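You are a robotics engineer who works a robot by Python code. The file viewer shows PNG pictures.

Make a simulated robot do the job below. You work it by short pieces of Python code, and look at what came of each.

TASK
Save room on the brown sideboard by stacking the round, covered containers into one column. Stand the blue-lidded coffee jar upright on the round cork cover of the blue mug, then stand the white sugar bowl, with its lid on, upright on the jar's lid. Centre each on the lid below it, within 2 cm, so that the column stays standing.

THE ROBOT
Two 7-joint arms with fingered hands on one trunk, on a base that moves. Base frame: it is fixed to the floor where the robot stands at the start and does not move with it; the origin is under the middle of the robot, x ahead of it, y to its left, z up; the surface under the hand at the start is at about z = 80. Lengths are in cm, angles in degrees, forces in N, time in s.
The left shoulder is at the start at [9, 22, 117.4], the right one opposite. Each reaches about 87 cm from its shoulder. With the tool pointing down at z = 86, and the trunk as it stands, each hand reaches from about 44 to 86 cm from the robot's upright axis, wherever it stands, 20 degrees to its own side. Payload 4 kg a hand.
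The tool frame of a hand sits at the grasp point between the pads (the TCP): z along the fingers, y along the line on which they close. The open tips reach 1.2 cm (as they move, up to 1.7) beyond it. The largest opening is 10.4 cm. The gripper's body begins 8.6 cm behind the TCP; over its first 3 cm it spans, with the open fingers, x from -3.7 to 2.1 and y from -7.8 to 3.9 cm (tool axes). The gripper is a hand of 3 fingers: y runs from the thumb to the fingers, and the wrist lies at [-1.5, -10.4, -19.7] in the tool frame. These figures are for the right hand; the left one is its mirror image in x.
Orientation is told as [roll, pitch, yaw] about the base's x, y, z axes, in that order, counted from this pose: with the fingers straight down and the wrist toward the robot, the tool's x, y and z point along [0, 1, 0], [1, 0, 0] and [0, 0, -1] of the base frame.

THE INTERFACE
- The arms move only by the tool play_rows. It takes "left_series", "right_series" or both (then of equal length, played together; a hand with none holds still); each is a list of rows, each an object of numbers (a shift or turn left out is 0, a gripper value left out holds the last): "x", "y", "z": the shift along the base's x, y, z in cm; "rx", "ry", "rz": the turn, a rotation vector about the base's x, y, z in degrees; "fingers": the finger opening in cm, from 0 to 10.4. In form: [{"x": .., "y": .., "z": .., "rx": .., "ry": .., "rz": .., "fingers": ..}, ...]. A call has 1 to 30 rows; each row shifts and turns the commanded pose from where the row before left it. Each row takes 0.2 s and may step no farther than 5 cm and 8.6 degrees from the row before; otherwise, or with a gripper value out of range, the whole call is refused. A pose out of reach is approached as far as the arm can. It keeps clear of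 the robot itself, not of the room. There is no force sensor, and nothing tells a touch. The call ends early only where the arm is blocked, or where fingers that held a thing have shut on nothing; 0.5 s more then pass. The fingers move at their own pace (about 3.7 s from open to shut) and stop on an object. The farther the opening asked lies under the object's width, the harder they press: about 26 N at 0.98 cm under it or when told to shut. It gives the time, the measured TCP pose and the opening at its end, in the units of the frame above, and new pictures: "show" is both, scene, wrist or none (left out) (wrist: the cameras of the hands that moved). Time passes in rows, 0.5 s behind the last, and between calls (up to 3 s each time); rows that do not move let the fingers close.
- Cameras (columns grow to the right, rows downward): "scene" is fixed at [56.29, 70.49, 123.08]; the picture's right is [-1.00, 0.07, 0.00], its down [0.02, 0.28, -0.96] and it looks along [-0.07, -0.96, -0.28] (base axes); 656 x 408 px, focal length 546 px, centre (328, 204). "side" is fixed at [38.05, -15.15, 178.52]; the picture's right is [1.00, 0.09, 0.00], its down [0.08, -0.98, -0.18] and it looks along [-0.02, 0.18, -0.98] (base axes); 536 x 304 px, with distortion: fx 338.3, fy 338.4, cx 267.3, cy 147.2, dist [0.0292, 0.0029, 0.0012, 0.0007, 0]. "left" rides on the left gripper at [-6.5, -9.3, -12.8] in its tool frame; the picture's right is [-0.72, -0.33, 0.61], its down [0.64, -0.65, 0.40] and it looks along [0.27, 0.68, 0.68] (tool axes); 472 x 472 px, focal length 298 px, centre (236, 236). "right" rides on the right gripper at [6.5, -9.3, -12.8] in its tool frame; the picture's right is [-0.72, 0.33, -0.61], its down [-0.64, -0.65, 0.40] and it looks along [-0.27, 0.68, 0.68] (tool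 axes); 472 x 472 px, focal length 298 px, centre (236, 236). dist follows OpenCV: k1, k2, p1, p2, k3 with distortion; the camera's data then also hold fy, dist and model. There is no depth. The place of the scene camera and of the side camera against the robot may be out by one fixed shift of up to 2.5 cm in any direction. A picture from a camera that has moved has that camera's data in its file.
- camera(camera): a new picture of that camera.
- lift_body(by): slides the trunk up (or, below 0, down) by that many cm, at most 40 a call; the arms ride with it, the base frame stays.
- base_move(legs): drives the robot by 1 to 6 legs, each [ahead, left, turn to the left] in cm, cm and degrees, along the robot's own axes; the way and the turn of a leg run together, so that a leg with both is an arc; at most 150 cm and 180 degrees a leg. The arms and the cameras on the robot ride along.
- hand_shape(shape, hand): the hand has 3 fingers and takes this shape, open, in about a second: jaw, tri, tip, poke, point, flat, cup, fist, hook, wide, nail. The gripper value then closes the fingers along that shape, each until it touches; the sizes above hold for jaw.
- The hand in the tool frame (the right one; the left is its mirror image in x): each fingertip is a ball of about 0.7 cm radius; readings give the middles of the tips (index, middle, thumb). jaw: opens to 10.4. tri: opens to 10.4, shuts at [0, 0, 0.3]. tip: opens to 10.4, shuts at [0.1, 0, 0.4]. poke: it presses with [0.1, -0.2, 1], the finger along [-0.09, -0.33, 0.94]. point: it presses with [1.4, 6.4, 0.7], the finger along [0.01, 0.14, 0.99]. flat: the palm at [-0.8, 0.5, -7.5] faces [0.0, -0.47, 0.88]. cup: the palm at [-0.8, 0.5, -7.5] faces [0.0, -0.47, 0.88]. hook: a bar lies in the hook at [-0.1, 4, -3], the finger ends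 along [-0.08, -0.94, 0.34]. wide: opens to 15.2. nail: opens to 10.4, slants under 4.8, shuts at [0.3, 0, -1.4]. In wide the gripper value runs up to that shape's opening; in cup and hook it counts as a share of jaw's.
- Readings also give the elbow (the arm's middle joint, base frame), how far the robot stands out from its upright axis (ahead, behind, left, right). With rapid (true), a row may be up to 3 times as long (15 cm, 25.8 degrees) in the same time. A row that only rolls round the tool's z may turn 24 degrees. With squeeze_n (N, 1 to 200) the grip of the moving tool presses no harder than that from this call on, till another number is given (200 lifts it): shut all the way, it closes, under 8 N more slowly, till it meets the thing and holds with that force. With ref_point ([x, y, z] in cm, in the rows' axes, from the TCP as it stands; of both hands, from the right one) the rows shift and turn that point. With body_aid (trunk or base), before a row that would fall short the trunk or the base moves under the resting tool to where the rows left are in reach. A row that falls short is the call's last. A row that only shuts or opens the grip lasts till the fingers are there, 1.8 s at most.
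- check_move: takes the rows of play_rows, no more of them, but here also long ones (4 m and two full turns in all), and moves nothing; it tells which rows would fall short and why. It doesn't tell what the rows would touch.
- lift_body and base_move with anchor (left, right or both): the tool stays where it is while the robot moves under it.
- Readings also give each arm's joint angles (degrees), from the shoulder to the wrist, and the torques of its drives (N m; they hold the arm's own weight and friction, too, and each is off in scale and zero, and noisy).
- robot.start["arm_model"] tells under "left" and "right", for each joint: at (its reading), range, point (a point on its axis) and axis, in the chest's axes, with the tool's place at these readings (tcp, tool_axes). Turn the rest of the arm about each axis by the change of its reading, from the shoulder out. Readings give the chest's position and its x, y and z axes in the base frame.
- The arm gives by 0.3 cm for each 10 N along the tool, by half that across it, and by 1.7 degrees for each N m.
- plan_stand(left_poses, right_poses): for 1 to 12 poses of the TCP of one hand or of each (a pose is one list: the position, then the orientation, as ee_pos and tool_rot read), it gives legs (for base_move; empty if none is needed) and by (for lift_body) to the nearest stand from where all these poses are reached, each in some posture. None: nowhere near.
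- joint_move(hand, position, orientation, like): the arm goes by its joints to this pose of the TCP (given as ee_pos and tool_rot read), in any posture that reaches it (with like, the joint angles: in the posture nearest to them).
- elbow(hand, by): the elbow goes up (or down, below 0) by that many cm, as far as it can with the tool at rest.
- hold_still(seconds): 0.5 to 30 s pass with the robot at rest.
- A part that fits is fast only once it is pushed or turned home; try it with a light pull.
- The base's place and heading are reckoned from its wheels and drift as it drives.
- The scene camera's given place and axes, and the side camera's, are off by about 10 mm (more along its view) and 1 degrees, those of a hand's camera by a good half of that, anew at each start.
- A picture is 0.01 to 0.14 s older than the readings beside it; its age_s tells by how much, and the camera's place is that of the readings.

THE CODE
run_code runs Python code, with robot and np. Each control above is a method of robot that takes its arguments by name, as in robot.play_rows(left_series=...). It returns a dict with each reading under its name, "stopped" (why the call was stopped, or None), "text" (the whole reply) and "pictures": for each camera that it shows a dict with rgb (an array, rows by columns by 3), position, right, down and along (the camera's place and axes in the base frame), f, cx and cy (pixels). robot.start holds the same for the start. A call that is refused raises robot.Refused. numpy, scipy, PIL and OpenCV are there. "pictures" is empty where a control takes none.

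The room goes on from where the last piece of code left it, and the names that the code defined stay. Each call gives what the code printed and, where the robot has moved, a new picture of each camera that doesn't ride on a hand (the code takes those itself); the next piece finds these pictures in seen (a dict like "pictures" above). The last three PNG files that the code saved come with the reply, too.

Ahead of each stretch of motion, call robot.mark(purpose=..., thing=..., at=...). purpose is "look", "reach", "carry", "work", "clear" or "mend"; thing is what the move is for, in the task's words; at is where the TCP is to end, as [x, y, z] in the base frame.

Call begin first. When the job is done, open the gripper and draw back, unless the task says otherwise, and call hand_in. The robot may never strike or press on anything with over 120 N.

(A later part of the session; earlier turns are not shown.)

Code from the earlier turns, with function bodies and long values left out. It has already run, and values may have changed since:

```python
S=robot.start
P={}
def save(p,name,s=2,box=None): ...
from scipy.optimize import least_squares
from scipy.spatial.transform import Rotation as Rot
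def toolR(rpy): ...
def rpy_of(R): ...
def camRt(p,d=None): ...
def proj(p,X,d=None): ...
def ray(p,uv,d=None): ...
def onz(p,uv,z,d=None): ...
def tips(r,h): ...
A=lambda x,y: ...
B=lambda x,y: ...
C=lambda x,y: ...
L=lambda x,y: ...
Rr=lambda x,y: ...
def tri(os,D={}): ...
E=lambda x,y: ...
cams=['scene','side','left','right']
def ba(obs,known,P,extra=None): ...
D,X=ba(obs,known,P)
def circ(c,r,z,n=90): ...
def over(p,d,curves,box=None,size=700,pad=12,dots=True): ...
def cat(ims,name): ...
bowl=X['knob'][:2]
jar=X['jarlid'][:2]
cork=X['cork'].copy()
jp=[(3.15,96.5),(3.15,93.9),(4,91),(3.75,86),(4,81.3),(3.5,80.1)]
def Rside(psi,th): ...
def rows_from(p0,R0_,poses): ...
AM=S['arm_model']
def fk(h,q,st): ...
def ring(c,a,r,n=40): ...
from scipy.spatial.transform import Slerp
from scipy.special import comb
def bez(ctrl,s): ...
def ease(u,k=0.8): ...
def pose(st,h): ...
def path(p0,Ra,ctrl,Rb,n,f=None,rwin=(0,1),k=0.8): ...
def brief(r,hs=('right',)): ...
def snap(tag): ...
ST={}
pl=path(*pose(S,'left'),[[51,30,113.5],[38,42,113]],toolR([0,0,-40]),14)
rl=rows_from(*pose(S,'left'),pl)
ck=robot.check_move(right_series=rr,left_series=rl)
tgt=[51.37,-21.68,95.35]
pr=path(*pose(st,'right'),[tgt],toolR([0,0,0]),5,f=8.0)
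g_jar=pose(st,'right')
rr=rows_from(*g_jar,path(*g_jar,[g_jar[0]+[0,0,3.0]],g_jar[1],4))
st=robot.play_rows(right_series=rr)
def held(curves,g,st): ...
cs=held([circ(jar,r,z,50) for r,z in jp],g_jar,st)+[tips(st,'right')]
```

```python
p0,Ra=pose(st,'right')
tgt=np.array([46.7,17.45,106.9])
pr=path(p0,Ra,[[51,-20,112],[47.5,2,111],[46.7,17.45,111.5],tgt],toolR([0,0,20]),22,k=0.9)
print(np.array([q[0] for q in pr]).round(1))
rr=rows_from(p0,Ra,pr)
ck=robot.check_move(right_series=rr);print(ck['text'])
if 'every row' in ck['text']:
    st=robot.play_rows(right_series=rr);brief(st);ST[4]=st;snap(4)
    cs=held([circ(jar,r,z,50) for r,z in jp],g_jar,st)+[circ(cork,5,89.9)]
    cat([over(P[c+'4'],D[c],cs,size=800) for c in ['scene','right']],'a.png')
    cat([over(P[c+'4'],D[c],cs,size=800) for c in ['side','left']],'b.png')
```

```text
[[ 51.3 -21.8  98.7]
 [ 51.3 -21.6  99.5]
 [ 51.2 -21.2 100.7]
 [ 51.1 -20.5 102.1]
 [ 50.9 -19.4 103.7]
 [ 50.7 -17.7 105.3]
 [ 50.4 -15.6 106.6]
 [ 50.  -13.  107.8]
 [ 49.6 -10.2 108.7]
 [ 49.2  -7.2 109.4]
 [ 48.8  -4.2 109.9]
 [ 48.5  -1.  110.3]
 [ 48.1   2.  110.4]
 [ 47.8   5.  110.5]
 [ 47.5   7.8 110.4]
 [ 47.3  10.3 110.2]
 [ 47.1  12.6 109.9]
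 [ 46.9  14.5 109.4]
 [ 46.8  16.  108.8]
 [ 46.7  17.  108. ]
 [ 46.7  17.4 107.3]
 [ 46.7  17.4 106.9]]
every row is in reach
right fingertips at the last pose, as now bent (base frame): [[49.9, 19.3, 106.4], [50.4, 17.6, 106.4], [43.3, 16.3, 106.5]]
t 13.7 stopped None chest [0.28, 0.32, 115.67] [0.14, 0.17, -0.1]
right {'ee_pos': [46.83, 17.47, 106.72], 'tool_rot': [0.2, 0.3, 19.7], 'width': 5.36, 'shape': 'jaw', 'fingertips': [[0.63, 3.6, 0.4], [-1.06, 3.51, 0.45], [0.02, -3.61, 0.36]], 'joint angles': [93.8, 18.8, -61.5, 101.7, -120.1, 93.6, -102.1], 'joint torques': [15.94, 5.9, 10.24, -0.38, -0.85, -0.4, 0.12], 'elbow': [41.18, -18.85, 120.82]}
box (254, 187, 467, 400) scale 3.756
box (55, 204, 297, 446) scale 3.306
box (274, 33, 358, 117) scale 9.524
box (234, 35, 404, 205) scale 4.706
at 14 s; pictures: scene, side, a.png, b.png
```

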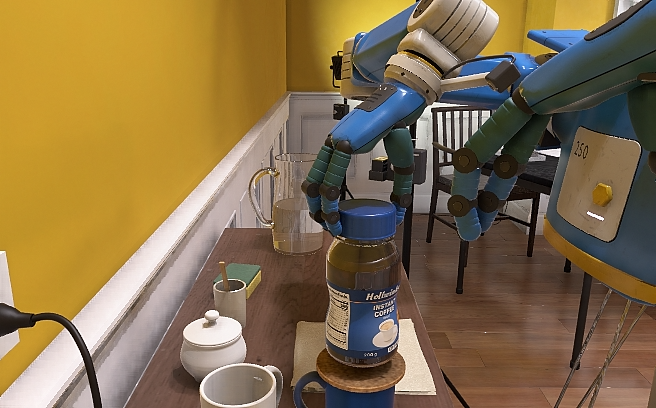

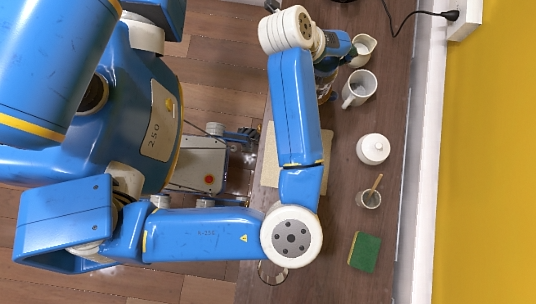

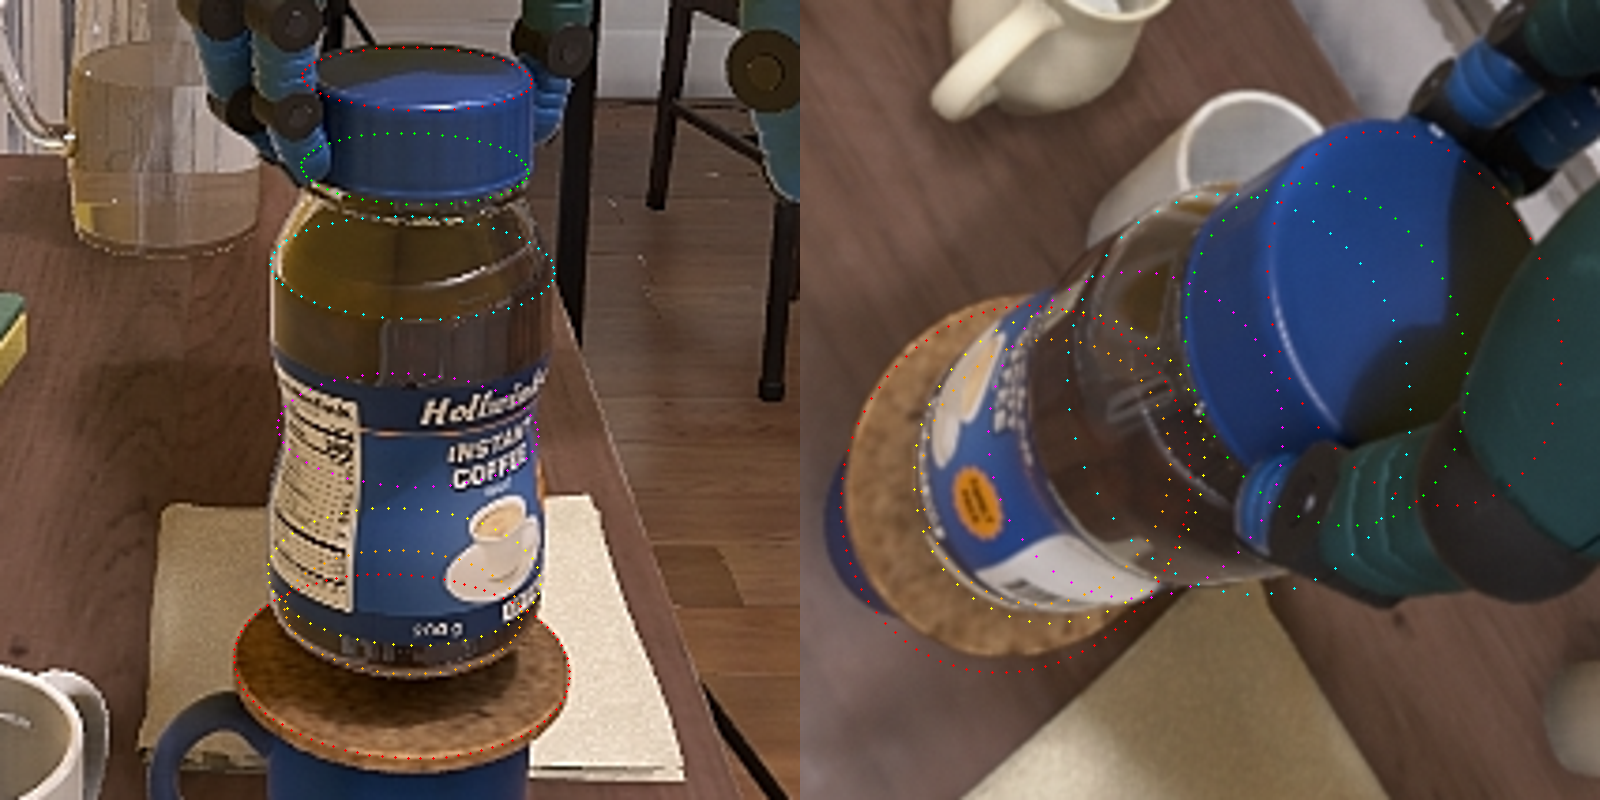

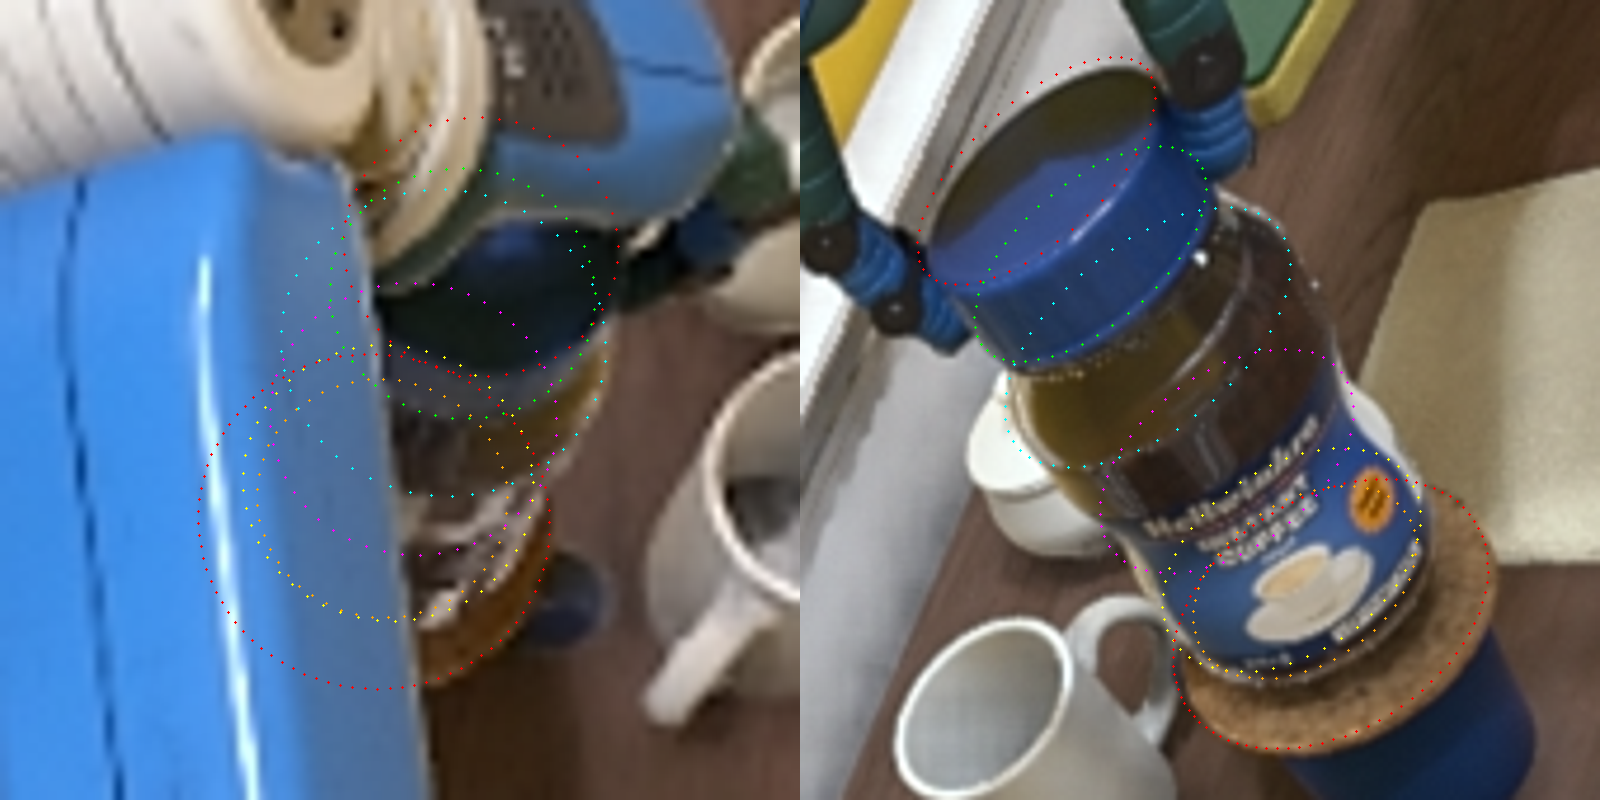

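```python
print(held([np.array([[jar[0],jar[1],80.05],[jar[0],jar[1],96.6]])],g_jar,st))
p0,Ra=pose(st,'right')
rr=rows_from(p0,Ra,path(p0,Ra,[p0+[0.05,0,-1.85]],Ra,6))
st=robot.play_rows(right_series=rr);brief(st);ST[5]=st;snap(5)
cs=held([circ(jar,r,z,50) for r,z in jp],g_jar,st)+[circ(cork,5,89.9)]
cat([over(P[c+'5'],D[c],cs,size=800) for c in ['scene','right']],'a.png')
cat([over(P[c+'5'],D[c],cs,size=800) for c in ['left']],'b.png')
```

```text
[array([[ 46.65545184,  17.45285874,  91.56092304],
       [ 46.82063269,  17.41996022, 108.11006601]])]
t 15.5 stopped None chest [0.31, 0.22, 115.68] [0.14, 0.17, -0.1]
right {'ee_pos': [46.79, 17.58, 105.23], 'tool_rot': [0.1, 0.2, 20.1], 'width': 5.35, 'shape': 'jaw', 'fingertips': [[0.63, 3.6, 0.4], [-1.06, 3.51, 0.45], [-0.04, -3.68, 0.32]], 'joint angles': [92.7, 18.7, -63.1, 102.3, -121.5, 92.3, -101.6], 'joint torques': [13.05, 5.14, 7.49, 0.32, -0.37, -0.51, -0.01], 'elbow': [40.87, -19.31, 120.06]}
box (261, 201, 460, 400) scale 4.02
box (59, 204, 297, 442) scale 3.361
box (243, 46, 402, 205) scale 5.031
at 15 s; pictures: scene, side, a.png, b.png
```

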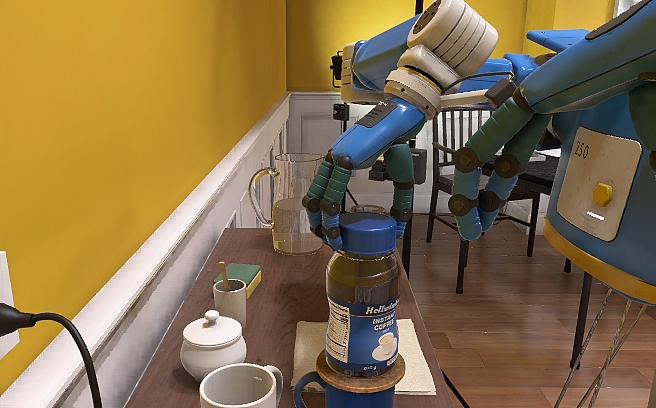

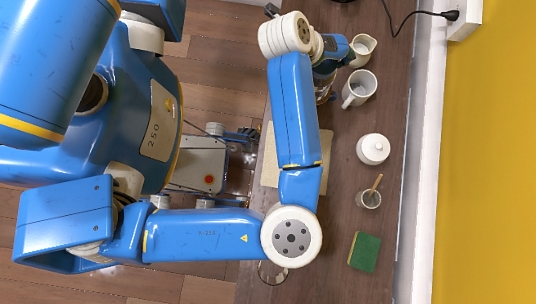

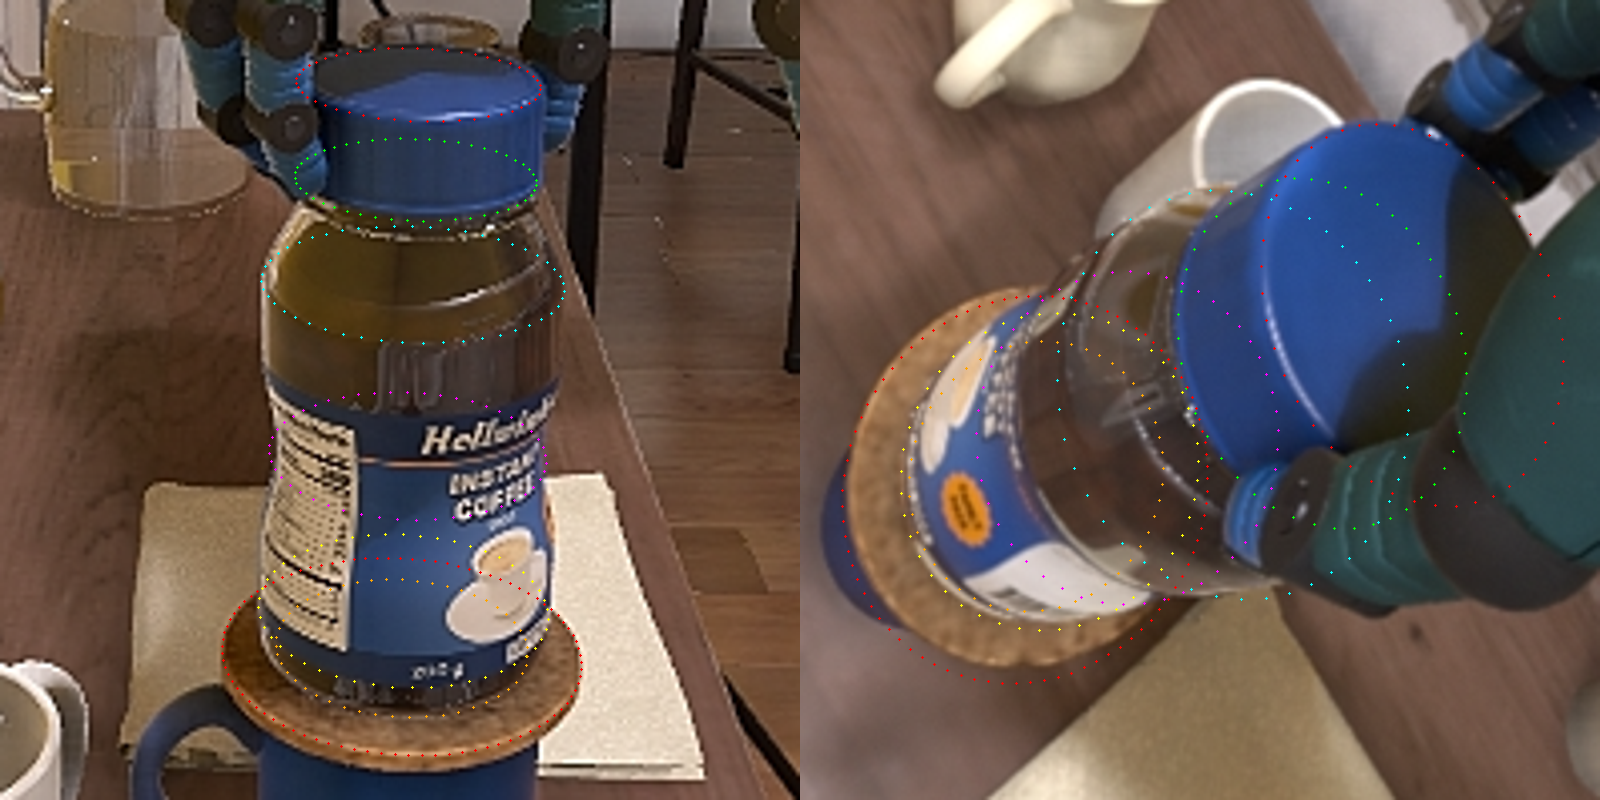

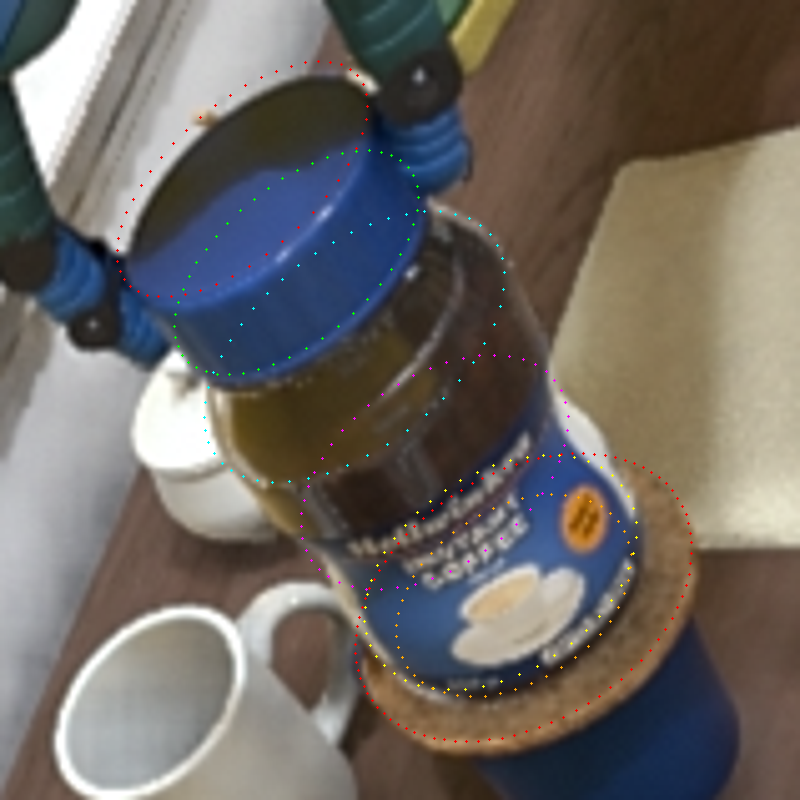

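```python
HJ={10.4:dict(i=[[.6,5.8,.35],[.9,5.4,-1.2],[1.2,4.6,-3.7],[1.2,2.9,-7.8]],m=[[-1.1,5.9,.4],[-1.2,6.8,-1.2],[-1.3,6.7,-4.1],[-1.4,3.8,-8]],t=[[0,-5.95,.2],[0,-5.15,-1.9],[0,-4.05,-5.3],[0,-2.8,-8.4]]),
8.9:dict(i=[[.65,5.16,.35],[.9,5.3,-1.1],[1.2,4.7,-3.6],[1.2,2.9,-7.8]],m=[[-1.05,5.23,.4],[-1.2,6.1,-1.1],[-1.3,6.4,-4.0],[-1.4,3.8,-8]],t=[[0,-5.3,.35],[0,-5.2,-1.8],[0,-4.2,-5.3],[0,-2.8,-8.4]])}
def W(pts,p,R): return np.array(pts,float)@R.T+p
cs=[W(v,*pose(ST[1],'right')) for v in HJ[8.9].values()]
cat([over(P['scene1'],D['scene'],cs,size=800,pad=25),over(P['right1'],D['right'],cs,size=800,pad=25)],'a.png')
cs=[W(np.array(v)*[-1,1,1],*pose(S,'left')) for v in HJ[10.4].values()]
cat([over(P['scene'],D['scene'],cs,size=800,pad=25),over(P['left'],D['left'],cs,size=800,pad=25)],'b.png')
sp0=X['spoon'];sp1=tri([A(335,750),C(778,880),Rr(79,468)],D);print(sp0,sp1)
print('back edge',onz(P['side'],C(985,600)[1],80,D['side']),'front',onz(P['side'],C(105,600)[1],80,D['side']))
print('handle',tri([A(585,1150),C(625,340),L(755,762)],D))
print('glass2',onz(P['scene'],A(1040,348)[1],89.2,D['scene']),'pitcher',onz(P['scene'],(298,246),80,D['scene']))
bp=[(2.8,80.1),(3.6,81.1),(4.25,82.2),(4.5,83.5),(4.3,84.7),(3.8,85.9),(3.9,86.6),(0.9,88.9)]
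cs=[circ(bowl,r,z,90) for r,z in bp]
cat([over(P['scene1'],D['scene'],cs,size=900,pad=6),over(P['left1'],D['left'],cs,size=900,pad=6)],'c.png')
```

```text
box (245, 107, 361, 223) scale 6.897
box (155, 163, 409, 417) scale 3.15
box (160, 21, 331, 192) scale 4.678
box (57, 149, 322, 414) scale 3.019
[64.6750399  -4.99819543 93.13277289] [ 64.0692816  -10.58324615  85.90594926]
back edge [75.14533882  4.40808587 80.        ] front [32.65943828  0.57211835 80.        ]
handle [55.98205219 13.68570308 86.79744285]
glass2 [ 36.82431412 -46.49754191  89.2       ] pitcher [ 52.60080036 -48.07832478  80.        ]
box (171, 305, 254, 388) scale 10.843
box (261, 101, 318, 158) scale 15.789
at 15 s; pictures: a.png, b.png, c.png
```

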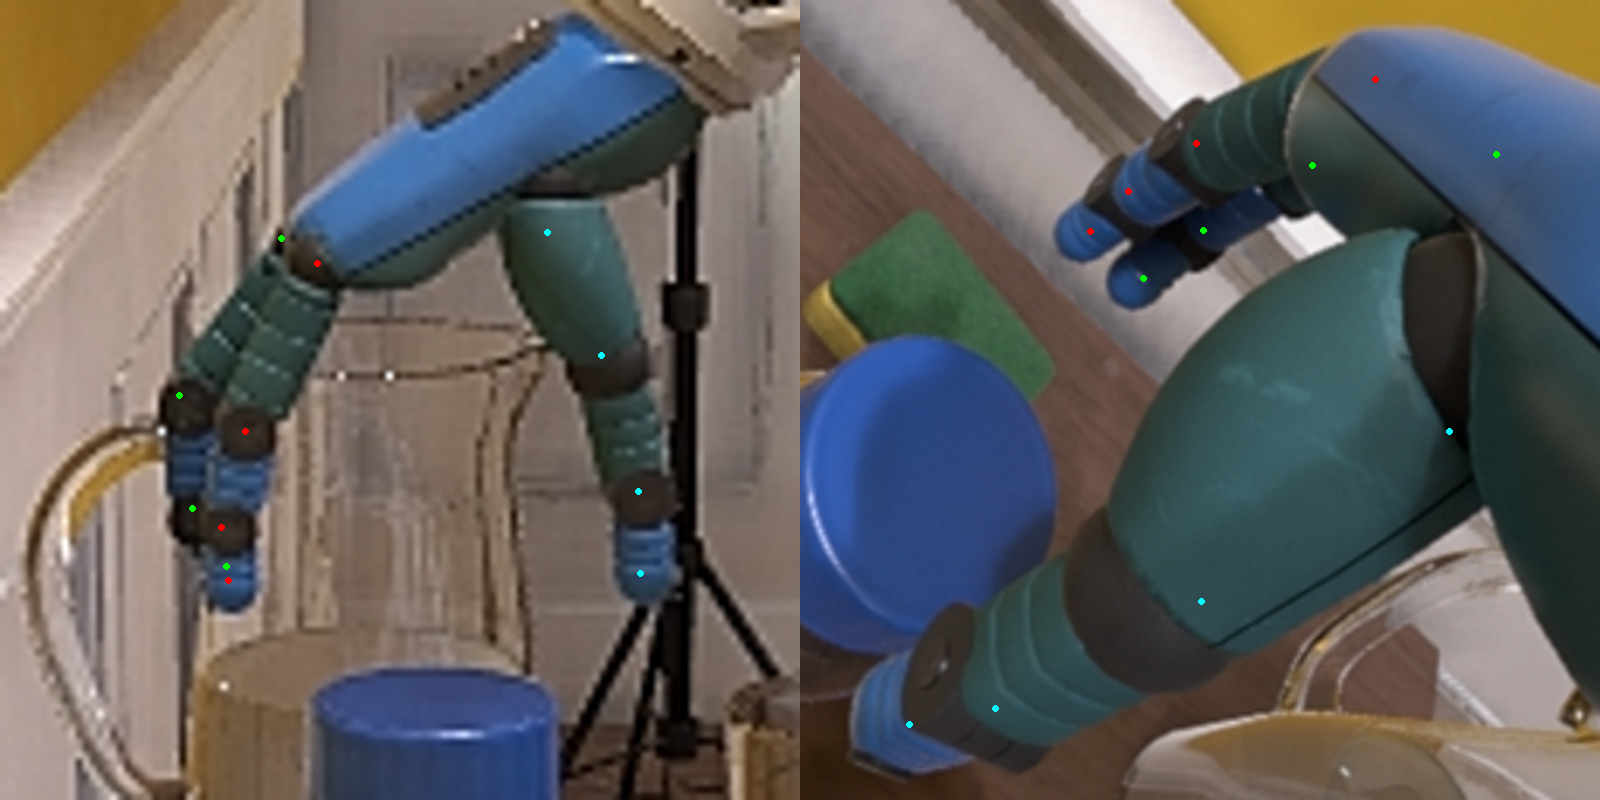

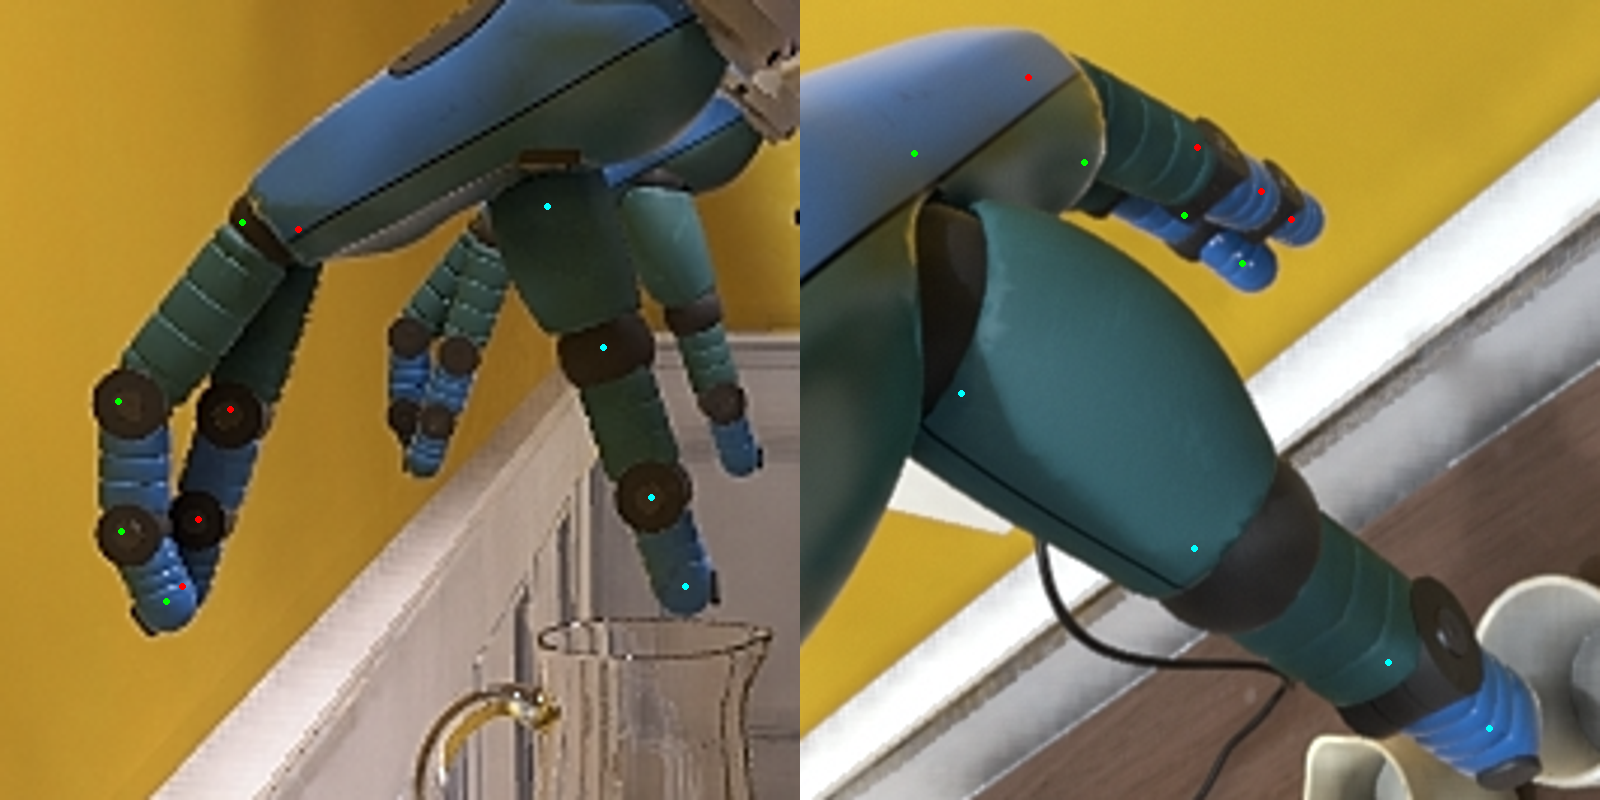

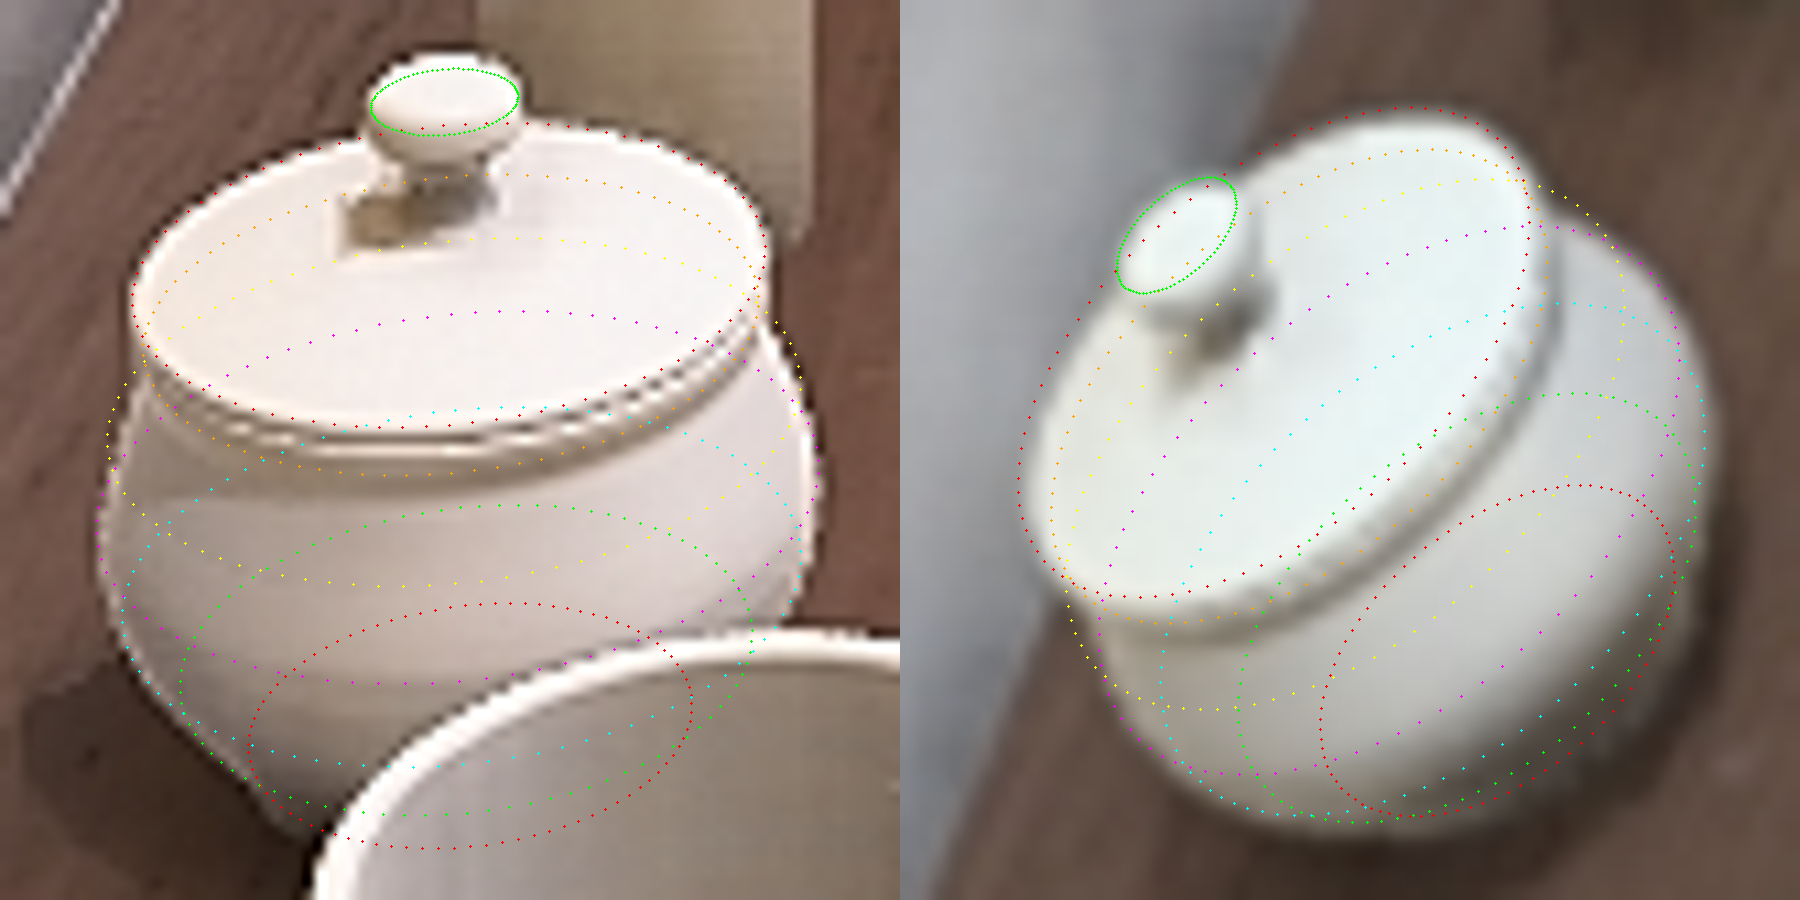

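```python
for o in HJ:
    t=HJ[o]['t'];t[1][0]=.3;t[2][0]=.6;t[3][0]=.7
def spheres(o):
    pts=[];rad=[];nm=[]
    RR=dict(i=[.7,.8,.85,1.15],m=[.7,.8,.85,1.2],t=[.72,.85,1.1,1.7])
    def seg(a,b,ra,rb,n,k=6):
        for s in np.linspace(0,1,k): pts.append(np.array(a)*(1-s)+np.array(b)*s);rad.append(ra*(1-s)+rb*s);nm.append(n)
    for f,v in HJ[o].items():
        for j in range(3): seg(v[j],v[j+1],RR[f][j],RR[f][j+1],f+str(j))
    seg([.8,2.2,-8.6],[-.2,-5,-13],1.5,2.4,'palm');seg([-1.4,3,-8.6],[-1.6,-5,-13],1.5,2.4,'palm')
    seg([-1.5,-6.6,-14.7],[-1.5,-10.4,-19.7],4.3,6,'wrist');seg([7,-10.2,-13.7],[2,-8,-15],2.3,1.5,'cam')
    return np.array(pts),np.array(rad),nm
SP={o:spheres(o) for o in HJ}
def dcyl(Q,c,r,z0,z1):
    a=np.hypot(Q[:,0]-c[0],Q[:,1]-c[1])-r;b=np.maximum(z0-Q[:,2],Q[:,2]-z1)
    return np.hypot(np.maximum(a,0),np.maximum(b,0))+np.minimum(np.maximum(a,b),0)
def dseg(Q,a,b,r):
    a=np.array(a,float);b=np.array(b,float);s=np.clip((Q-a)@(b-a)/((b-a)@(b-a)),0,1);return np.linalg.norm(Q-a-s[:,None]*(b-a),axis=1)-r
bprof=np.array([(0,80.05),(2.8,80.05),(3.6,81.1),(4.3,82.2),(4.5,83.2),(4.15,84.7),(3.7,85.8),(3.9,86.3),(3.9,86.6),(0.9,87.6),(0.95,89),(0,89.5)])
def dbowl(Q,c,dz=0,sl=slice(None)):
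    q=np.c_[np.hypot(Q[:,0]-c[0],Q[:,1]-c[1]),Q[:,2]-dz];b=bprof[sl]
    return np.min([dseg(q,b[i],b[i+1],0) for i in range(len(b)-1)],axis=0)
col=np.array([46.65,17.5])
OB={'table':lambda Q:Q[:,2]-80.5,'wall':lambda Q:74.5-Q[:,0],
'column':lambda Q:np.min([dcyl(Q,col,5,80,89.9),dcyl(Q,col,4,89,102.8),dcyl(Q,col,3.2,102,106.5),dseg(Q,[50,17.3,86],[53,17,85],2.5)],axis=0),
'wmug':lambda Q:np.minimum(dcyl(Q,[60.06,20.04],4.2,80,89.2),dseg(Q,[56,13.7,83],[56.5,14.3,87.3],1.3)),
'cup':lambda Q:dcyl(Q,[64.2,-10.74],2.75,80,87),'spoon':lambda Q:dseg(Q,sp0,sp1,.45),'glass':lambda Q:dcyl(Q,[39.9,-30.4],4,80,89.2)}
def clear(poses,o=10.4,extra={},sph=None):
    pts,rad,nm=sph or SP[o];out={}
    for k,f in {**OB,**extra}.items():
        best=(99,)
        for i,q in enumerate(poses):
            d=f(pts@q[1].T+q[0])-rad;j=d.argmin()
            if d[j]<best[0]:best=(round(float(d[j]),2),nm[j],i)
        out[k]=best
    return out
bc=np.array([bowl[0],bowl[1],83.1]);off=np.array([-0.1,0,0.25])
for th in [25,35,45,55]:
    for psi in [25,32,40]:
        R=Rside(psi,th);p=bc-R@off
        h=np.array([np.cos(np.radians(psi)),np.sin(np.radians(psi)),0])
        c=clear([(p-h*s+[0,0,s*.35],R) for s in np.linspace(0,7,8)])
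        print(th,psi,{k:v for k,v in c.items() if v[0]<6},'lid',clear([(p,R)],8.9,{'lid':lambda Q:dbowl(Q,bowl,sl=slice(7,None))})['lid'])
```

```text
25 25 {'table': (0.93, 'm0', 0), 'wall': (5.9, 'i0', 0), 'column': (2.15, 'wrist', 0), 'wmug': (5.54, 't0', 3), 'cup': (1.86, 'm0', 5), 'spoon': (3.86, 'm1', 3)} lid (0.83, 'i1', 0)
25 32 {'table': (0.93, 'm0', 0), 'wall': (5.31, 'i0', 0), 'column': (4.71, 'wrist', 0), 'wmug': (5.84, 't0', 2), 'cup': (0.97, 'm0', 6), 'spoon': (2.9, 'm1', 4)} lid (0.83, 'i1', 0)
25 40 {'table': (0.93, 'm0', 0), 'wall': (4.68, 'i0', 0), 'wmug': (5.96, 't0', 0), 'cup': (-0.26, 'm1', 7), 'spoon': (1.65, 'm1', 5)} lid (0.83, 'i1', 0)
35 25 {'table': (0.99, 'm0', 0), 'wall': (5.82, 'i0', 0), 'column': (2.06, 'wrist', 0), 'wmug': (5.54, 't0', 3), 'cup': (1.86, 'm0', 5), 'spoon': (3.46, 'm1', 3)} lid (0.52, 'i1', 0)
35 32 {'table': (0.99, 'm0', 0), 'wall': (5.22, 'i0', 0), 'column': (4.32, 'wrist', 0), 'wmug': (5.84, 't0', 2), 'cup': (0.96, 'm0', 6), 'spoon': (2.53, 'm1', 4)} lid (0.52, 'i1', 0)
35 40 {'table': (0.99, 'm0', 0), 'wall': (4.61, 'i0', 0), 'wmug': (5.96, 't0', 0), 'cup': (-0.26, 'm1', 7), 'spoon': (1.32, 'm1', 5)} lid (0.52, 'i1', 0)
45 25 {'table': (1.09, 'm0', 0), 'wall': (5.74, 'i0', 0), 'column': (1.31, 'wrist', 0), 'wmug': (5.54, 't0', 3), 'cup': (1.86, 'm0', 5), 'spoon': (3.04, 'm1', 3)} lid (0.29, 'i1', 0)
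45 32 {'table': (1.09, 'm0', 0), 'wall': (5.15, 'i0', 0), 'column': (3.53, 'wrist', 0), 'wmug': (5.84, 't0', 2), 'cup': (0.96, 'm0', 6), 'spoon': (2.16, 'm1', 4)} lid (0.29, 'i1', 0)
45 40 {'table': (1.09, 'm0', 0), 'wall': (4.54, 'i0', 0), 'wmug': (5.96, 't0', 0), 'cup': (-0.27, 'm1', 7), 'spoon': (0.98, 'm1', 5)} lid (0.29, 'i1', 0)
55 25 {'table': (1.2, 'm0', 0), 'wall': (5.68, 'i0', 0), 'column': (0.58, 'wrist', 0), 'wmug': (5.55, 't0', 4), 'cup': (1.86, 'm0', 5), 'spoon': (2.63, 'm1', 3)} lid (0.1, 't1', 0)
55 32 {'table': (1.2, 'm0', 0), 'wall': (5.1, 'i0', 0), 'column': (2.41, 'wrist', 0), 'wmug': (5.84, 't0', 2), 'cup': (0.96, 'm1', 6), 'spoon': (1.78, 'm1', 4)} lid (0.1, 't1', 0)
55 40 {'table': (1.2, 'm0', 0), 'wall': (4.5, 'i0', 0), 'column': (4.63, 'wrist', 0), 'wmug': (5.97, 't0', 0), 'cup': (-0.26, 'm1', 7), 'spoon': (0.65, 'm1', 5)} lid (0.1, 't1', 0)
at 15 s; pictures: none, as the robot has not moved
```

```python
def simik(st,poses,h='right'):
    q=np.array(st[h+'_joint angles'],float);out=[]
    for ps in poses:
        for it in range(8):
            pts,ax,tcp,R=fk(h,q,st);J=np.vstack([np.cross(ax,tcp-pts).T,ax.T*30])
            e=np.r_[ps[0]-tcp,Rot.from_matrix(ps[1]@R.T).as_rotvec()*30]
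            q=q+np.degrees(J.T@np.linalg.solve(J@J.T+0.01*np.eye(6),e))*(0.5 if it<4 else 1)
        out.append((q.copy(),fk(h,q,st)[0]))
    return out
print('test',simik(ST[3],pr)[-1][0].round(),ST[4]['right_joint angles'])
Rg=Rside(30,30);pg=bc-Rg@off;hg=np.array([np.cos(np.pi/6),np.sin(np.pi/6),0])
for sl in [.35,.6,.8,1.0]:
    print(sl,clear([(pg-hg*s+[0,0,s*sl],Rg) for s in np.linspace(0,7,15)],extra={'bowl':lambda Q:dbowl(Q,bowl),'lid':lambda Q:dbowl(Q,bowl,sl=slice(7,None))}))
pre=pg-hg*4.5+[0,0,3.4]
p0,Ra=pose(st,'right')
up=[(p0+[0,0,z],Ra,10.4) for z in (0.4,1.3,2.6)]
ps=up+path(up[-1][0],Ra,[p0+[0,0,11],[52,-2,113],pre+[-4,-0.5,4],pre],Rg,22,rwin=(0.08,0.88),k=0.45)
print(np.array([q[0] for q in ps]).round(1))
print(clear(ps[3:],extra={'bowl':lambda Q:dbowl(Q,bowl)}))
print([clear([q])['column'][0] for q in ps])
for q,pts in simik(st,ps+[(pg,Rg)])[1::3]: print(q.round(),pts[3].round(),pts[5].round())
rr=rows_from(p0,Ra,ps);print(robot.check_move(right_series=rr)['text'],max(np.linalg.norm([r['rx'],r['ry'],r['rz']]) for r in rr))
```

```text
test [  88.   15.  -56.  101. -127.   99. -107.] [93.8, 18.8, -61.5, 101.7, -120.1, 93.6, -102.1]
0.35 {'table': (0.96, 'm0', 0), 'wall': (5.43, 'i0', 0), 'column': (3.72, 'wrist', 0), 'wmug': (5.77, 't0', 5), 'cup': (1.23, 'm0', 12), 'spoon': (2.99, 'm1', 7), 'glass': (20.59, 'wrist', 14), 'bowl': (0.34, 't0', 0), 'lid': (0.62, 'i1', 0)}
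0.6 {'table': (0.96, 'm0', 0), 'wall': (5.43, 'i0', 0), 'column': (3.72, 'wrist', 0), 'wmug': (5.8, 't0', 4), 'cup': (1.23, 'm0', 12), 'spoon': (2.49, 'm0', 12), 'glass': (20.96, 'wrist', 14), 'bowl': (0.34, 't0', 0), 'lid': (0.62, 'i1', 0)}
0.8 {'table': (0.96, 'm0', 0), 'wall': (5.43, 'i0', 0), 'column': (3.72, 'wrist', 0), 'wmug': (5.82, 't0', 4), 'cup': (1.26, 'm1', 10), 'spoon': (1.96, 'i0', 14), 'glass': (21.31, 'wrist', 14), 'bowl': (0.34, 't0', 0), 'lid': (0.62, 'i1', 0)}
1.0 {'table': (0.96, 'm0', 0), 'wall': (5.43, 'i0', 0), 'column': (3.72, 'wrist', 0), 'wmug': (5.85, 't0', 4), 'cup': (1.31, 'm1', 6), 'spoon': (1.44, 'i0', 13), 'glass': (21.73, 'wrist', 14), 'bowl': (0.34, 't0', 0), 'lid': (0.62, 'i1', 0)}
[[ 46.8  17.6 105.6]
 [ 46.8  17.6 106.5]
 [ 46.8  17.6 107.8]
 [ 46.8  17.4 108.9]
 [ 47.   16.9 110.1]
 [ 47.3  15.9 111. ]
 [ 47.8  14.4 111.5]
 [ 48.4  12.8 111.6]
 [ 49.   11.  111.2]
 [ 49.8   9.3 110.4]
 [ 50.6   7.7 109.3]
 [ 51.4   6.2 107.9]
 [ 52.2   4.9 106.3]
 [ 53.    3.7 104.5]
 [ 53.9   2.8 102.6]
 [ 54.7   2.1 100.6]
 [ 55.5   1.5  98.6]
 [ 56.2   1.1  96.7]
 [ 57.    0.8  94.8]
 [ 57.7   0.6  93. ]
 [ 58.4   0.6  91.4]
 [ 59.1   0.6  89.9]
 [ 59.7   0.6  88.6]
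 [ 60.4   0.7  87.6]
 [ 61.1   0.8  86.7]]
{'table': (4.36, 'm0', 21), 'wall': (9.33, 'i0', 21), 'column': (2.71, 't0', 0), 'wmug': (6.28, 't0', 21), 'cup': (1.26, 'm1', 21), 'spoon': (1.89, 'i0', 17), 'glass': (21.98, 'wrist', 21), 'bowl': (2.51, 'i0', 21)}
[1.23, 1.59, 2.12, 2.71, 3.5, 4.35, 4.9, 5.22, 5.39, 5.56, 5.85, 6.36, 6.52, 6.75, 7.24, 7.7, 8.15, 7.5, 7.08, 6.72, 6.22, 6.0, 5.94, 5.91, 5.91]
[  93.   19.  -62.  101. -120.   93. -103.] [ 41. -19. 121.] [ 38.  13. 126.]
[  96.   20.  -59.  101. -117.   95. -104.] [ 41. -19. 122.] [ 38.  12. 130.]
[  92.   28.  -56.  109. -121.   96.  -95.] [ 41. -24. 122.] [ 37.   7. 130.]
[  84.   36.  -57.  121. -132.   96.  -79.] [ 40. -30. 118.] [ 37.   1. 126.]
[  72.   40.  -61.  127. -151.   97.  -59.] [ 38. -34. 113.] [ 36.  -2. 118.]
[  62.   38.  -67.  126. -171.   99.  -40.] [ 37. -34. 106.] [ 36.  -2. 110.]
[  54.   32.  -71.  117. -185.   99.  -25.] [ 35. -33. 101.] [ 37.  -1. 102.]
[  50.   28.  -72.  108. -191.   96.  -17.] [ 34. -31.  99.] [39.  1. 97.]
[  51.   20.  -74.   88. -192.   84.  -13.] [ 34. -27.  98.] [44.  3. 92.]
every row is in reach
right fingertips at the last pose, as now bent (base frame): [[63.4, -2.0, 86.8], [62.6, -2.4, 85.3], [59.4, 4.1, 86.3]] 7.3907302169677385
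at 15 s; pictures: scene, side
```

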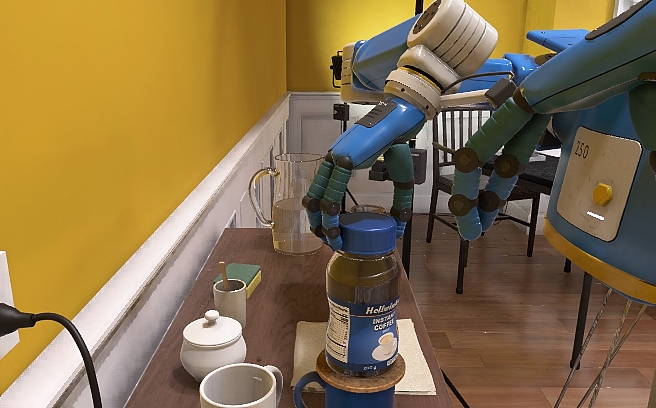

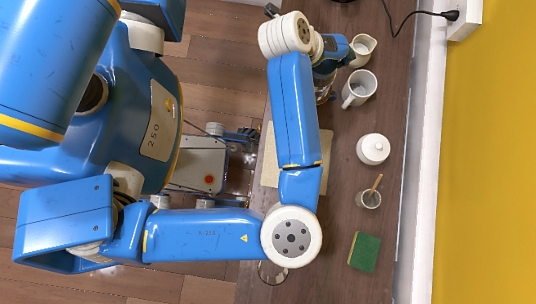

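```python
def simik(st,poses,h='right'):
    q=np.array(st[h+'_joint angles'],float);out=[];rg=np.array(AM[h]['range'])
    for ps in poses:
        q0=q.copy()
        def f(q):
            pts,ax,tcp,R=fk(h,q,st);return np.r_[ps[0]-tcp,Rot.from_matrix(ps[1]@R.T).as_rotvec()*30,(q-q0)*0.01]
        s=least_squares(f,np.clip(q,rg[:,0]+4.01,rg[:,1]-4.01),bounds=(rg[:,0]+4,rg[:,1]-4));q=s.x
        out.append((q.copy(),fk(h,q,st)[0],np.linalg.norm(s.fun[:6])))
    return out
PSI,TH=28,35
Rg=Rside(PSI,TH);pg=bc-Rg@off;hg=np.array([np.cos(np.radians(PSI)),np.sin(np.radians(PSI)),0]);lg=-Rg[:,1]
pre=pg-hg*4.5+lg*0.3+[0,0,3.0]
ps=up+path(up[-1][0],Ra,[p0+[0,0,11],[52,1,113],pre+[-4.5,0,4],pre],Rg,22,rwin=(0.08,0.88),k=0.45)
print(clear(ps[3:]+[(pg,Rg)],extra={'bowl':lambda Q:dbowl(Q,bowl)}))
for PS2 in (45,55):
    Rp=Rside(PS2,TH);pp=np.r_[col,83.1+26.45]-Rp@off
    carry=path(pg,Rg,[pg+[-3,0.5,10],[58,4,116],pp+[2,-4,9],pp+[0,0,2]],Rp,24,rwin=(0.3,0.95))
    h2=np.array([np.cos(np.radians(PS2)),np.sin(np.radians(PS2)),0])
    rest=[(pg,Rg)]+carry[2::3]+[(pp,Rp),(pp-h2*4+[0,0,1],Rp),(pp-h2*8+[0,0,1],Rp),(pp-h2*8+[2,-6,0],Rp)]
    allp=ps[3::3]+rest
    for (q,pts,e),a in zip(simik(st,allp),allp): print(a[0].round(),q.round(),pts[3].round(),pts[5].round(),round(e,2))
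    print(robot.check_move(right_series=rows_from(p0,Ra,allp))['text'])
    print(clear(carry,8.9))
```

```text
{'table': (0.99, 'm0', 22), 'wall': (5.56, 'i0', 22), 'column': (2.69, 't0', 0), 'wmug': (5.69, 't0', 20), 'cup': (1.81, 'm1', 21), 'spoon': (2.78, 'i0', 17), 'glass': (23.53, 'palm', 18), 'bowl': (0.33, 't0', 22)}
[ 47.  17. 109.] [  95.   19.  -60.  100. -118.   94. -104.] [ 41. -19. 122.] [ 38.  12. 129.] 0.0
[ 48.  15. 112.] [  95.   24.  -57.  105. -119.   96.  -99.] [ 41. -22. 123.] [ 38.   9. 131.] 0.0
[ 50.  10. 110.] [  87.   32.  -57.  115. -127.   97.  -85.] [ 41. -27. 120.] [ 37.   4. 128.] 0.01
[ 52.   6. 106.] [  77.   36.  -60.  123. -144.   99.  -66.] [ 40. -31. 114.] [ 37.   1. 121.] 0.01
[ 55.   3. 100.] [  70.   36.  -68.  124. -160.  101.  -43.] [ 39. -32. 110.] [ 36.  -0. 113.] 0.01
[57.  2. 94.] [  80.   34.  -90.  118. -160.   99.   -9.] [ 40. -30. 114.] [ 37.   1. 105.] 0.03
[59.  1. 89.] [  81.   29.  -98.  108. -160.   98.    9.] [ 41. -27. 113.] [ 39.   2. 100.] 0.01
[61.  1. 86.] [  81.   26. -103.  101. -160.   92.   12.] [ 41. -25. 113.] [41.  2. 96.] 0.0
[65.  3. 83.] [  80.   20. -104.   87. -160.   84.   11.] [ 40. -22. 111.] [45.  4. 93.] 0.01
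[64.  3. 86.] [  82.   22. -103.   91. -158.   87.   10.] [ 41. -23. 112.] [44.  4. 96.] 0.0
[63.  3. 91.] [  86.   25. -100.   99. -155.   91.    8.] [ 41. -24. 115.] [ 43.   5. 101.] 0.0
[61.  4. 97.] [  92.   29.  -95.  107. -149.   95.    6.] [ 41. -25. 119.] [ 41.   5. 107.] 0.0
[ 58.   6. 105.] [  98.   32.  -89.  114. -142.   99.    2.] [ 40. -25. 124.] [ 38.   5. 115.] 0.0
[ 55.   8. 111.] [ 104.   33.  -82.  118. -135.  101.   -2.] [ 40. -25. 128.] [ 35.   7. 121.] 0.0
[ 50.  12. 115.] [ 108.   29.  -77.  118. -130.  104.   -3.] [ 39. -22. 130.] [ 31.   9. 125.] 0.0
[ 47.  16. 114.] [ 109.   22.  -77.  117. -130.  105.   -1.] [ 39. -18. 129.] [ 28.  12. 124.] 0.0
[ 47.  17. 112.] [ 109.   19.  -78.  116. -132.  105.    1.] [ 39. -16. 128.] [ 27.  13. 122.] 0.0
[ 47.  17. 110.] [ 108.   18.  -80.  117. -134.  105.    3.] [ 39. -16. 127.] [ 27.  13. 120.] 0.0
[ 44.  15. 111.] [ 108.   21.  -78.  125. -131.  110.    6.] [ 39. -18. 128.] [ 24.  10. 121.] 0.0
[ 41.  12. 111.] [ 112.   24.  -79.  133. -126.  111.   13.] [ 39. -18. 131.] [ 21.   7. 121.] 0.01
[ 43.   6. 110.] [ 104.   34.  -79.  140. -132.  111.    8.] [ 39. -25. 128.] [ 24.   2. 120.] 0.61
every row is in reach
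right fingertips at the last pose, as now bent (base frame): [[45.8, 3.6, 109.8], [45.1, 3.0, 108.4], [40.4, 8.5, 109.3]]
{'table': (1.54, 'm0', 0), 'wall': (5.98, 'i0', 0), 'column': (3.22, 'wrist', 0), 'wmug': (5.83, 't0', 4), 'cup': (2.7, 'm1', 0), 'spoon': (1.25, 'm1', 6), 'glass': (25.42, 'wrist', 0)}
[ 47.  17. 109.] [  95.   19.  -60.  100. -118.   94. -104.] [ 41. -19. 122.] [ 38.  12. 129.] 0.0
[ 48.  15. 112.] [  95.   24.  -57.  105. -119.   96.  -99.] [ 41. -22. 123.] [ 38.   9. 131.] 0.0
[ 50.  10. 110.] [  87.   32.  -57.  115. -127.   97.  -85.] [ 41. -27. 120.] [ 37.   4. 128.] 0.01
[ 52.   6. 106.] [  77.   36.  -60.  123. -144.   99.  -66.] [ 40. -31. 114.] [ 37.   1. 121.] 0.01
[ 55.   3. 100.] [  70.   36.  -68.  124. -160.  101.  -43.] [ 39. -32. 110.] [ 36.  -0. 113.] 0.01
[57.  2. 94.] [  80.   34.  -90.  118. -160.   99.   -9.] [ 40. -30. 114.] [ 37.   1. 105.] 0.03
[59.  1. 89.] [  81.   29.  -98.  108. -160.   98.    9.] [ 41. -27. 113.] [ 39.   2. 100.] 0.01
[61.  1. 86.] [  81.   26. -103.  101. -160.   92.   12.] [ 41. -25. 113.] [41.  2. 96.] 0.0
[65.  3. 83.] [  80.   20. -104.   87. -160.   84.   11.] [ 40. -22. 111.] [45.  4. 93.] 0.01
[64.  3. 86.] [  82.   22. -103.   91. -158.   87.   10.] [ 41. -23. 112.] [44.  4. 96.] 0.0
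[63.  3. 91.] [  86.   25. -100.   99. -155.   91.    8.] [ 41. -24. 115.] [ 43.   5. 101.] 0.0
[61.  4. 97.] [  92.   29.  -95.  107. -149.   95.    5.] [ 41. -25. 120.] [ 41.   5. 107.] 0.0
[ 58.   6. 105.] [  98.   34.  -89.  115. -143.   96.    1.] [ 40. -26. 124.] [ 38.   4. 115.] 0.0
[ 55.   8. 111.] [ 104.   36.  -83.  120. -137.   96.   -4.] [ 39. -26. 128.] [ 35.   5. 121.] 0.0
[ 50.  12. 115.] [ 108.   33.  -78.  122. -132.   96.   -7.] [ 39. -24. 130.] [ 31.   7. 125.] 0.0
[ 47.  16. 114.] [ 109.   28.  -78.  122. -133.   96.   -6.] [ 39. -21. 130.] [ 29.   9. 124.] 0.0
[ 47.  17. 112.] [ 108.   25.  -79.  121. -136.   95.   -4.] [ 39. -20. 129.] [ 28.   9. 122.] 0.0
[ 47.  17. 110.] [ 106.   24.  -81.  122. -138.   95.   -2.] [ 40. -20. 128.] [ 28.   9. 120.] 0.0
[ 44.  14. 111.] [ 107.   29.  -80.  130. -136.   99.   -1.] [ 39. -22. 129.] [ 26.   6. 121.] 0.0
[ 42.  11. 111.] [ 106.   33.  -79.  138. -135.  102.    2.] [ 39. -24. 129.] [ 24.   3. 121.] 0.0
[ 44.   5. 110.] [  77.   35.  -60.  140. -150.  111.  -25.] [ 40. -30. 114.] [ 27.  -1. 121.] 2.2
right hand would fall short: row 21 (row 21: the arm would meet the robot's body; short by 0.5 cm and 0.0 degrees; the last pose is in reach with the trunk moved by -5.0 cm; with body_aid the robot looks for a place from which the rows are in reach)
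right fingertips at the last pose, as now bent (base frame): [[47.2, 3.3, 109.8], [46.6, 2.5, 108.4], [41.0, 7.1, 109.4]]
{'table': (1.54, 'm0', 0), 'wall': (5.98, 'i0', 0), 'column': (3.22, 'wrist', 0), 'wmug': (5.83, 't0', 4), 'cup': (2.7, 'm1', 0), 'spoon': (1.25, 'm1', 6), 'glass': (25.42, 'wrist', 0)}
at 15 s; pictures: scene, side
```

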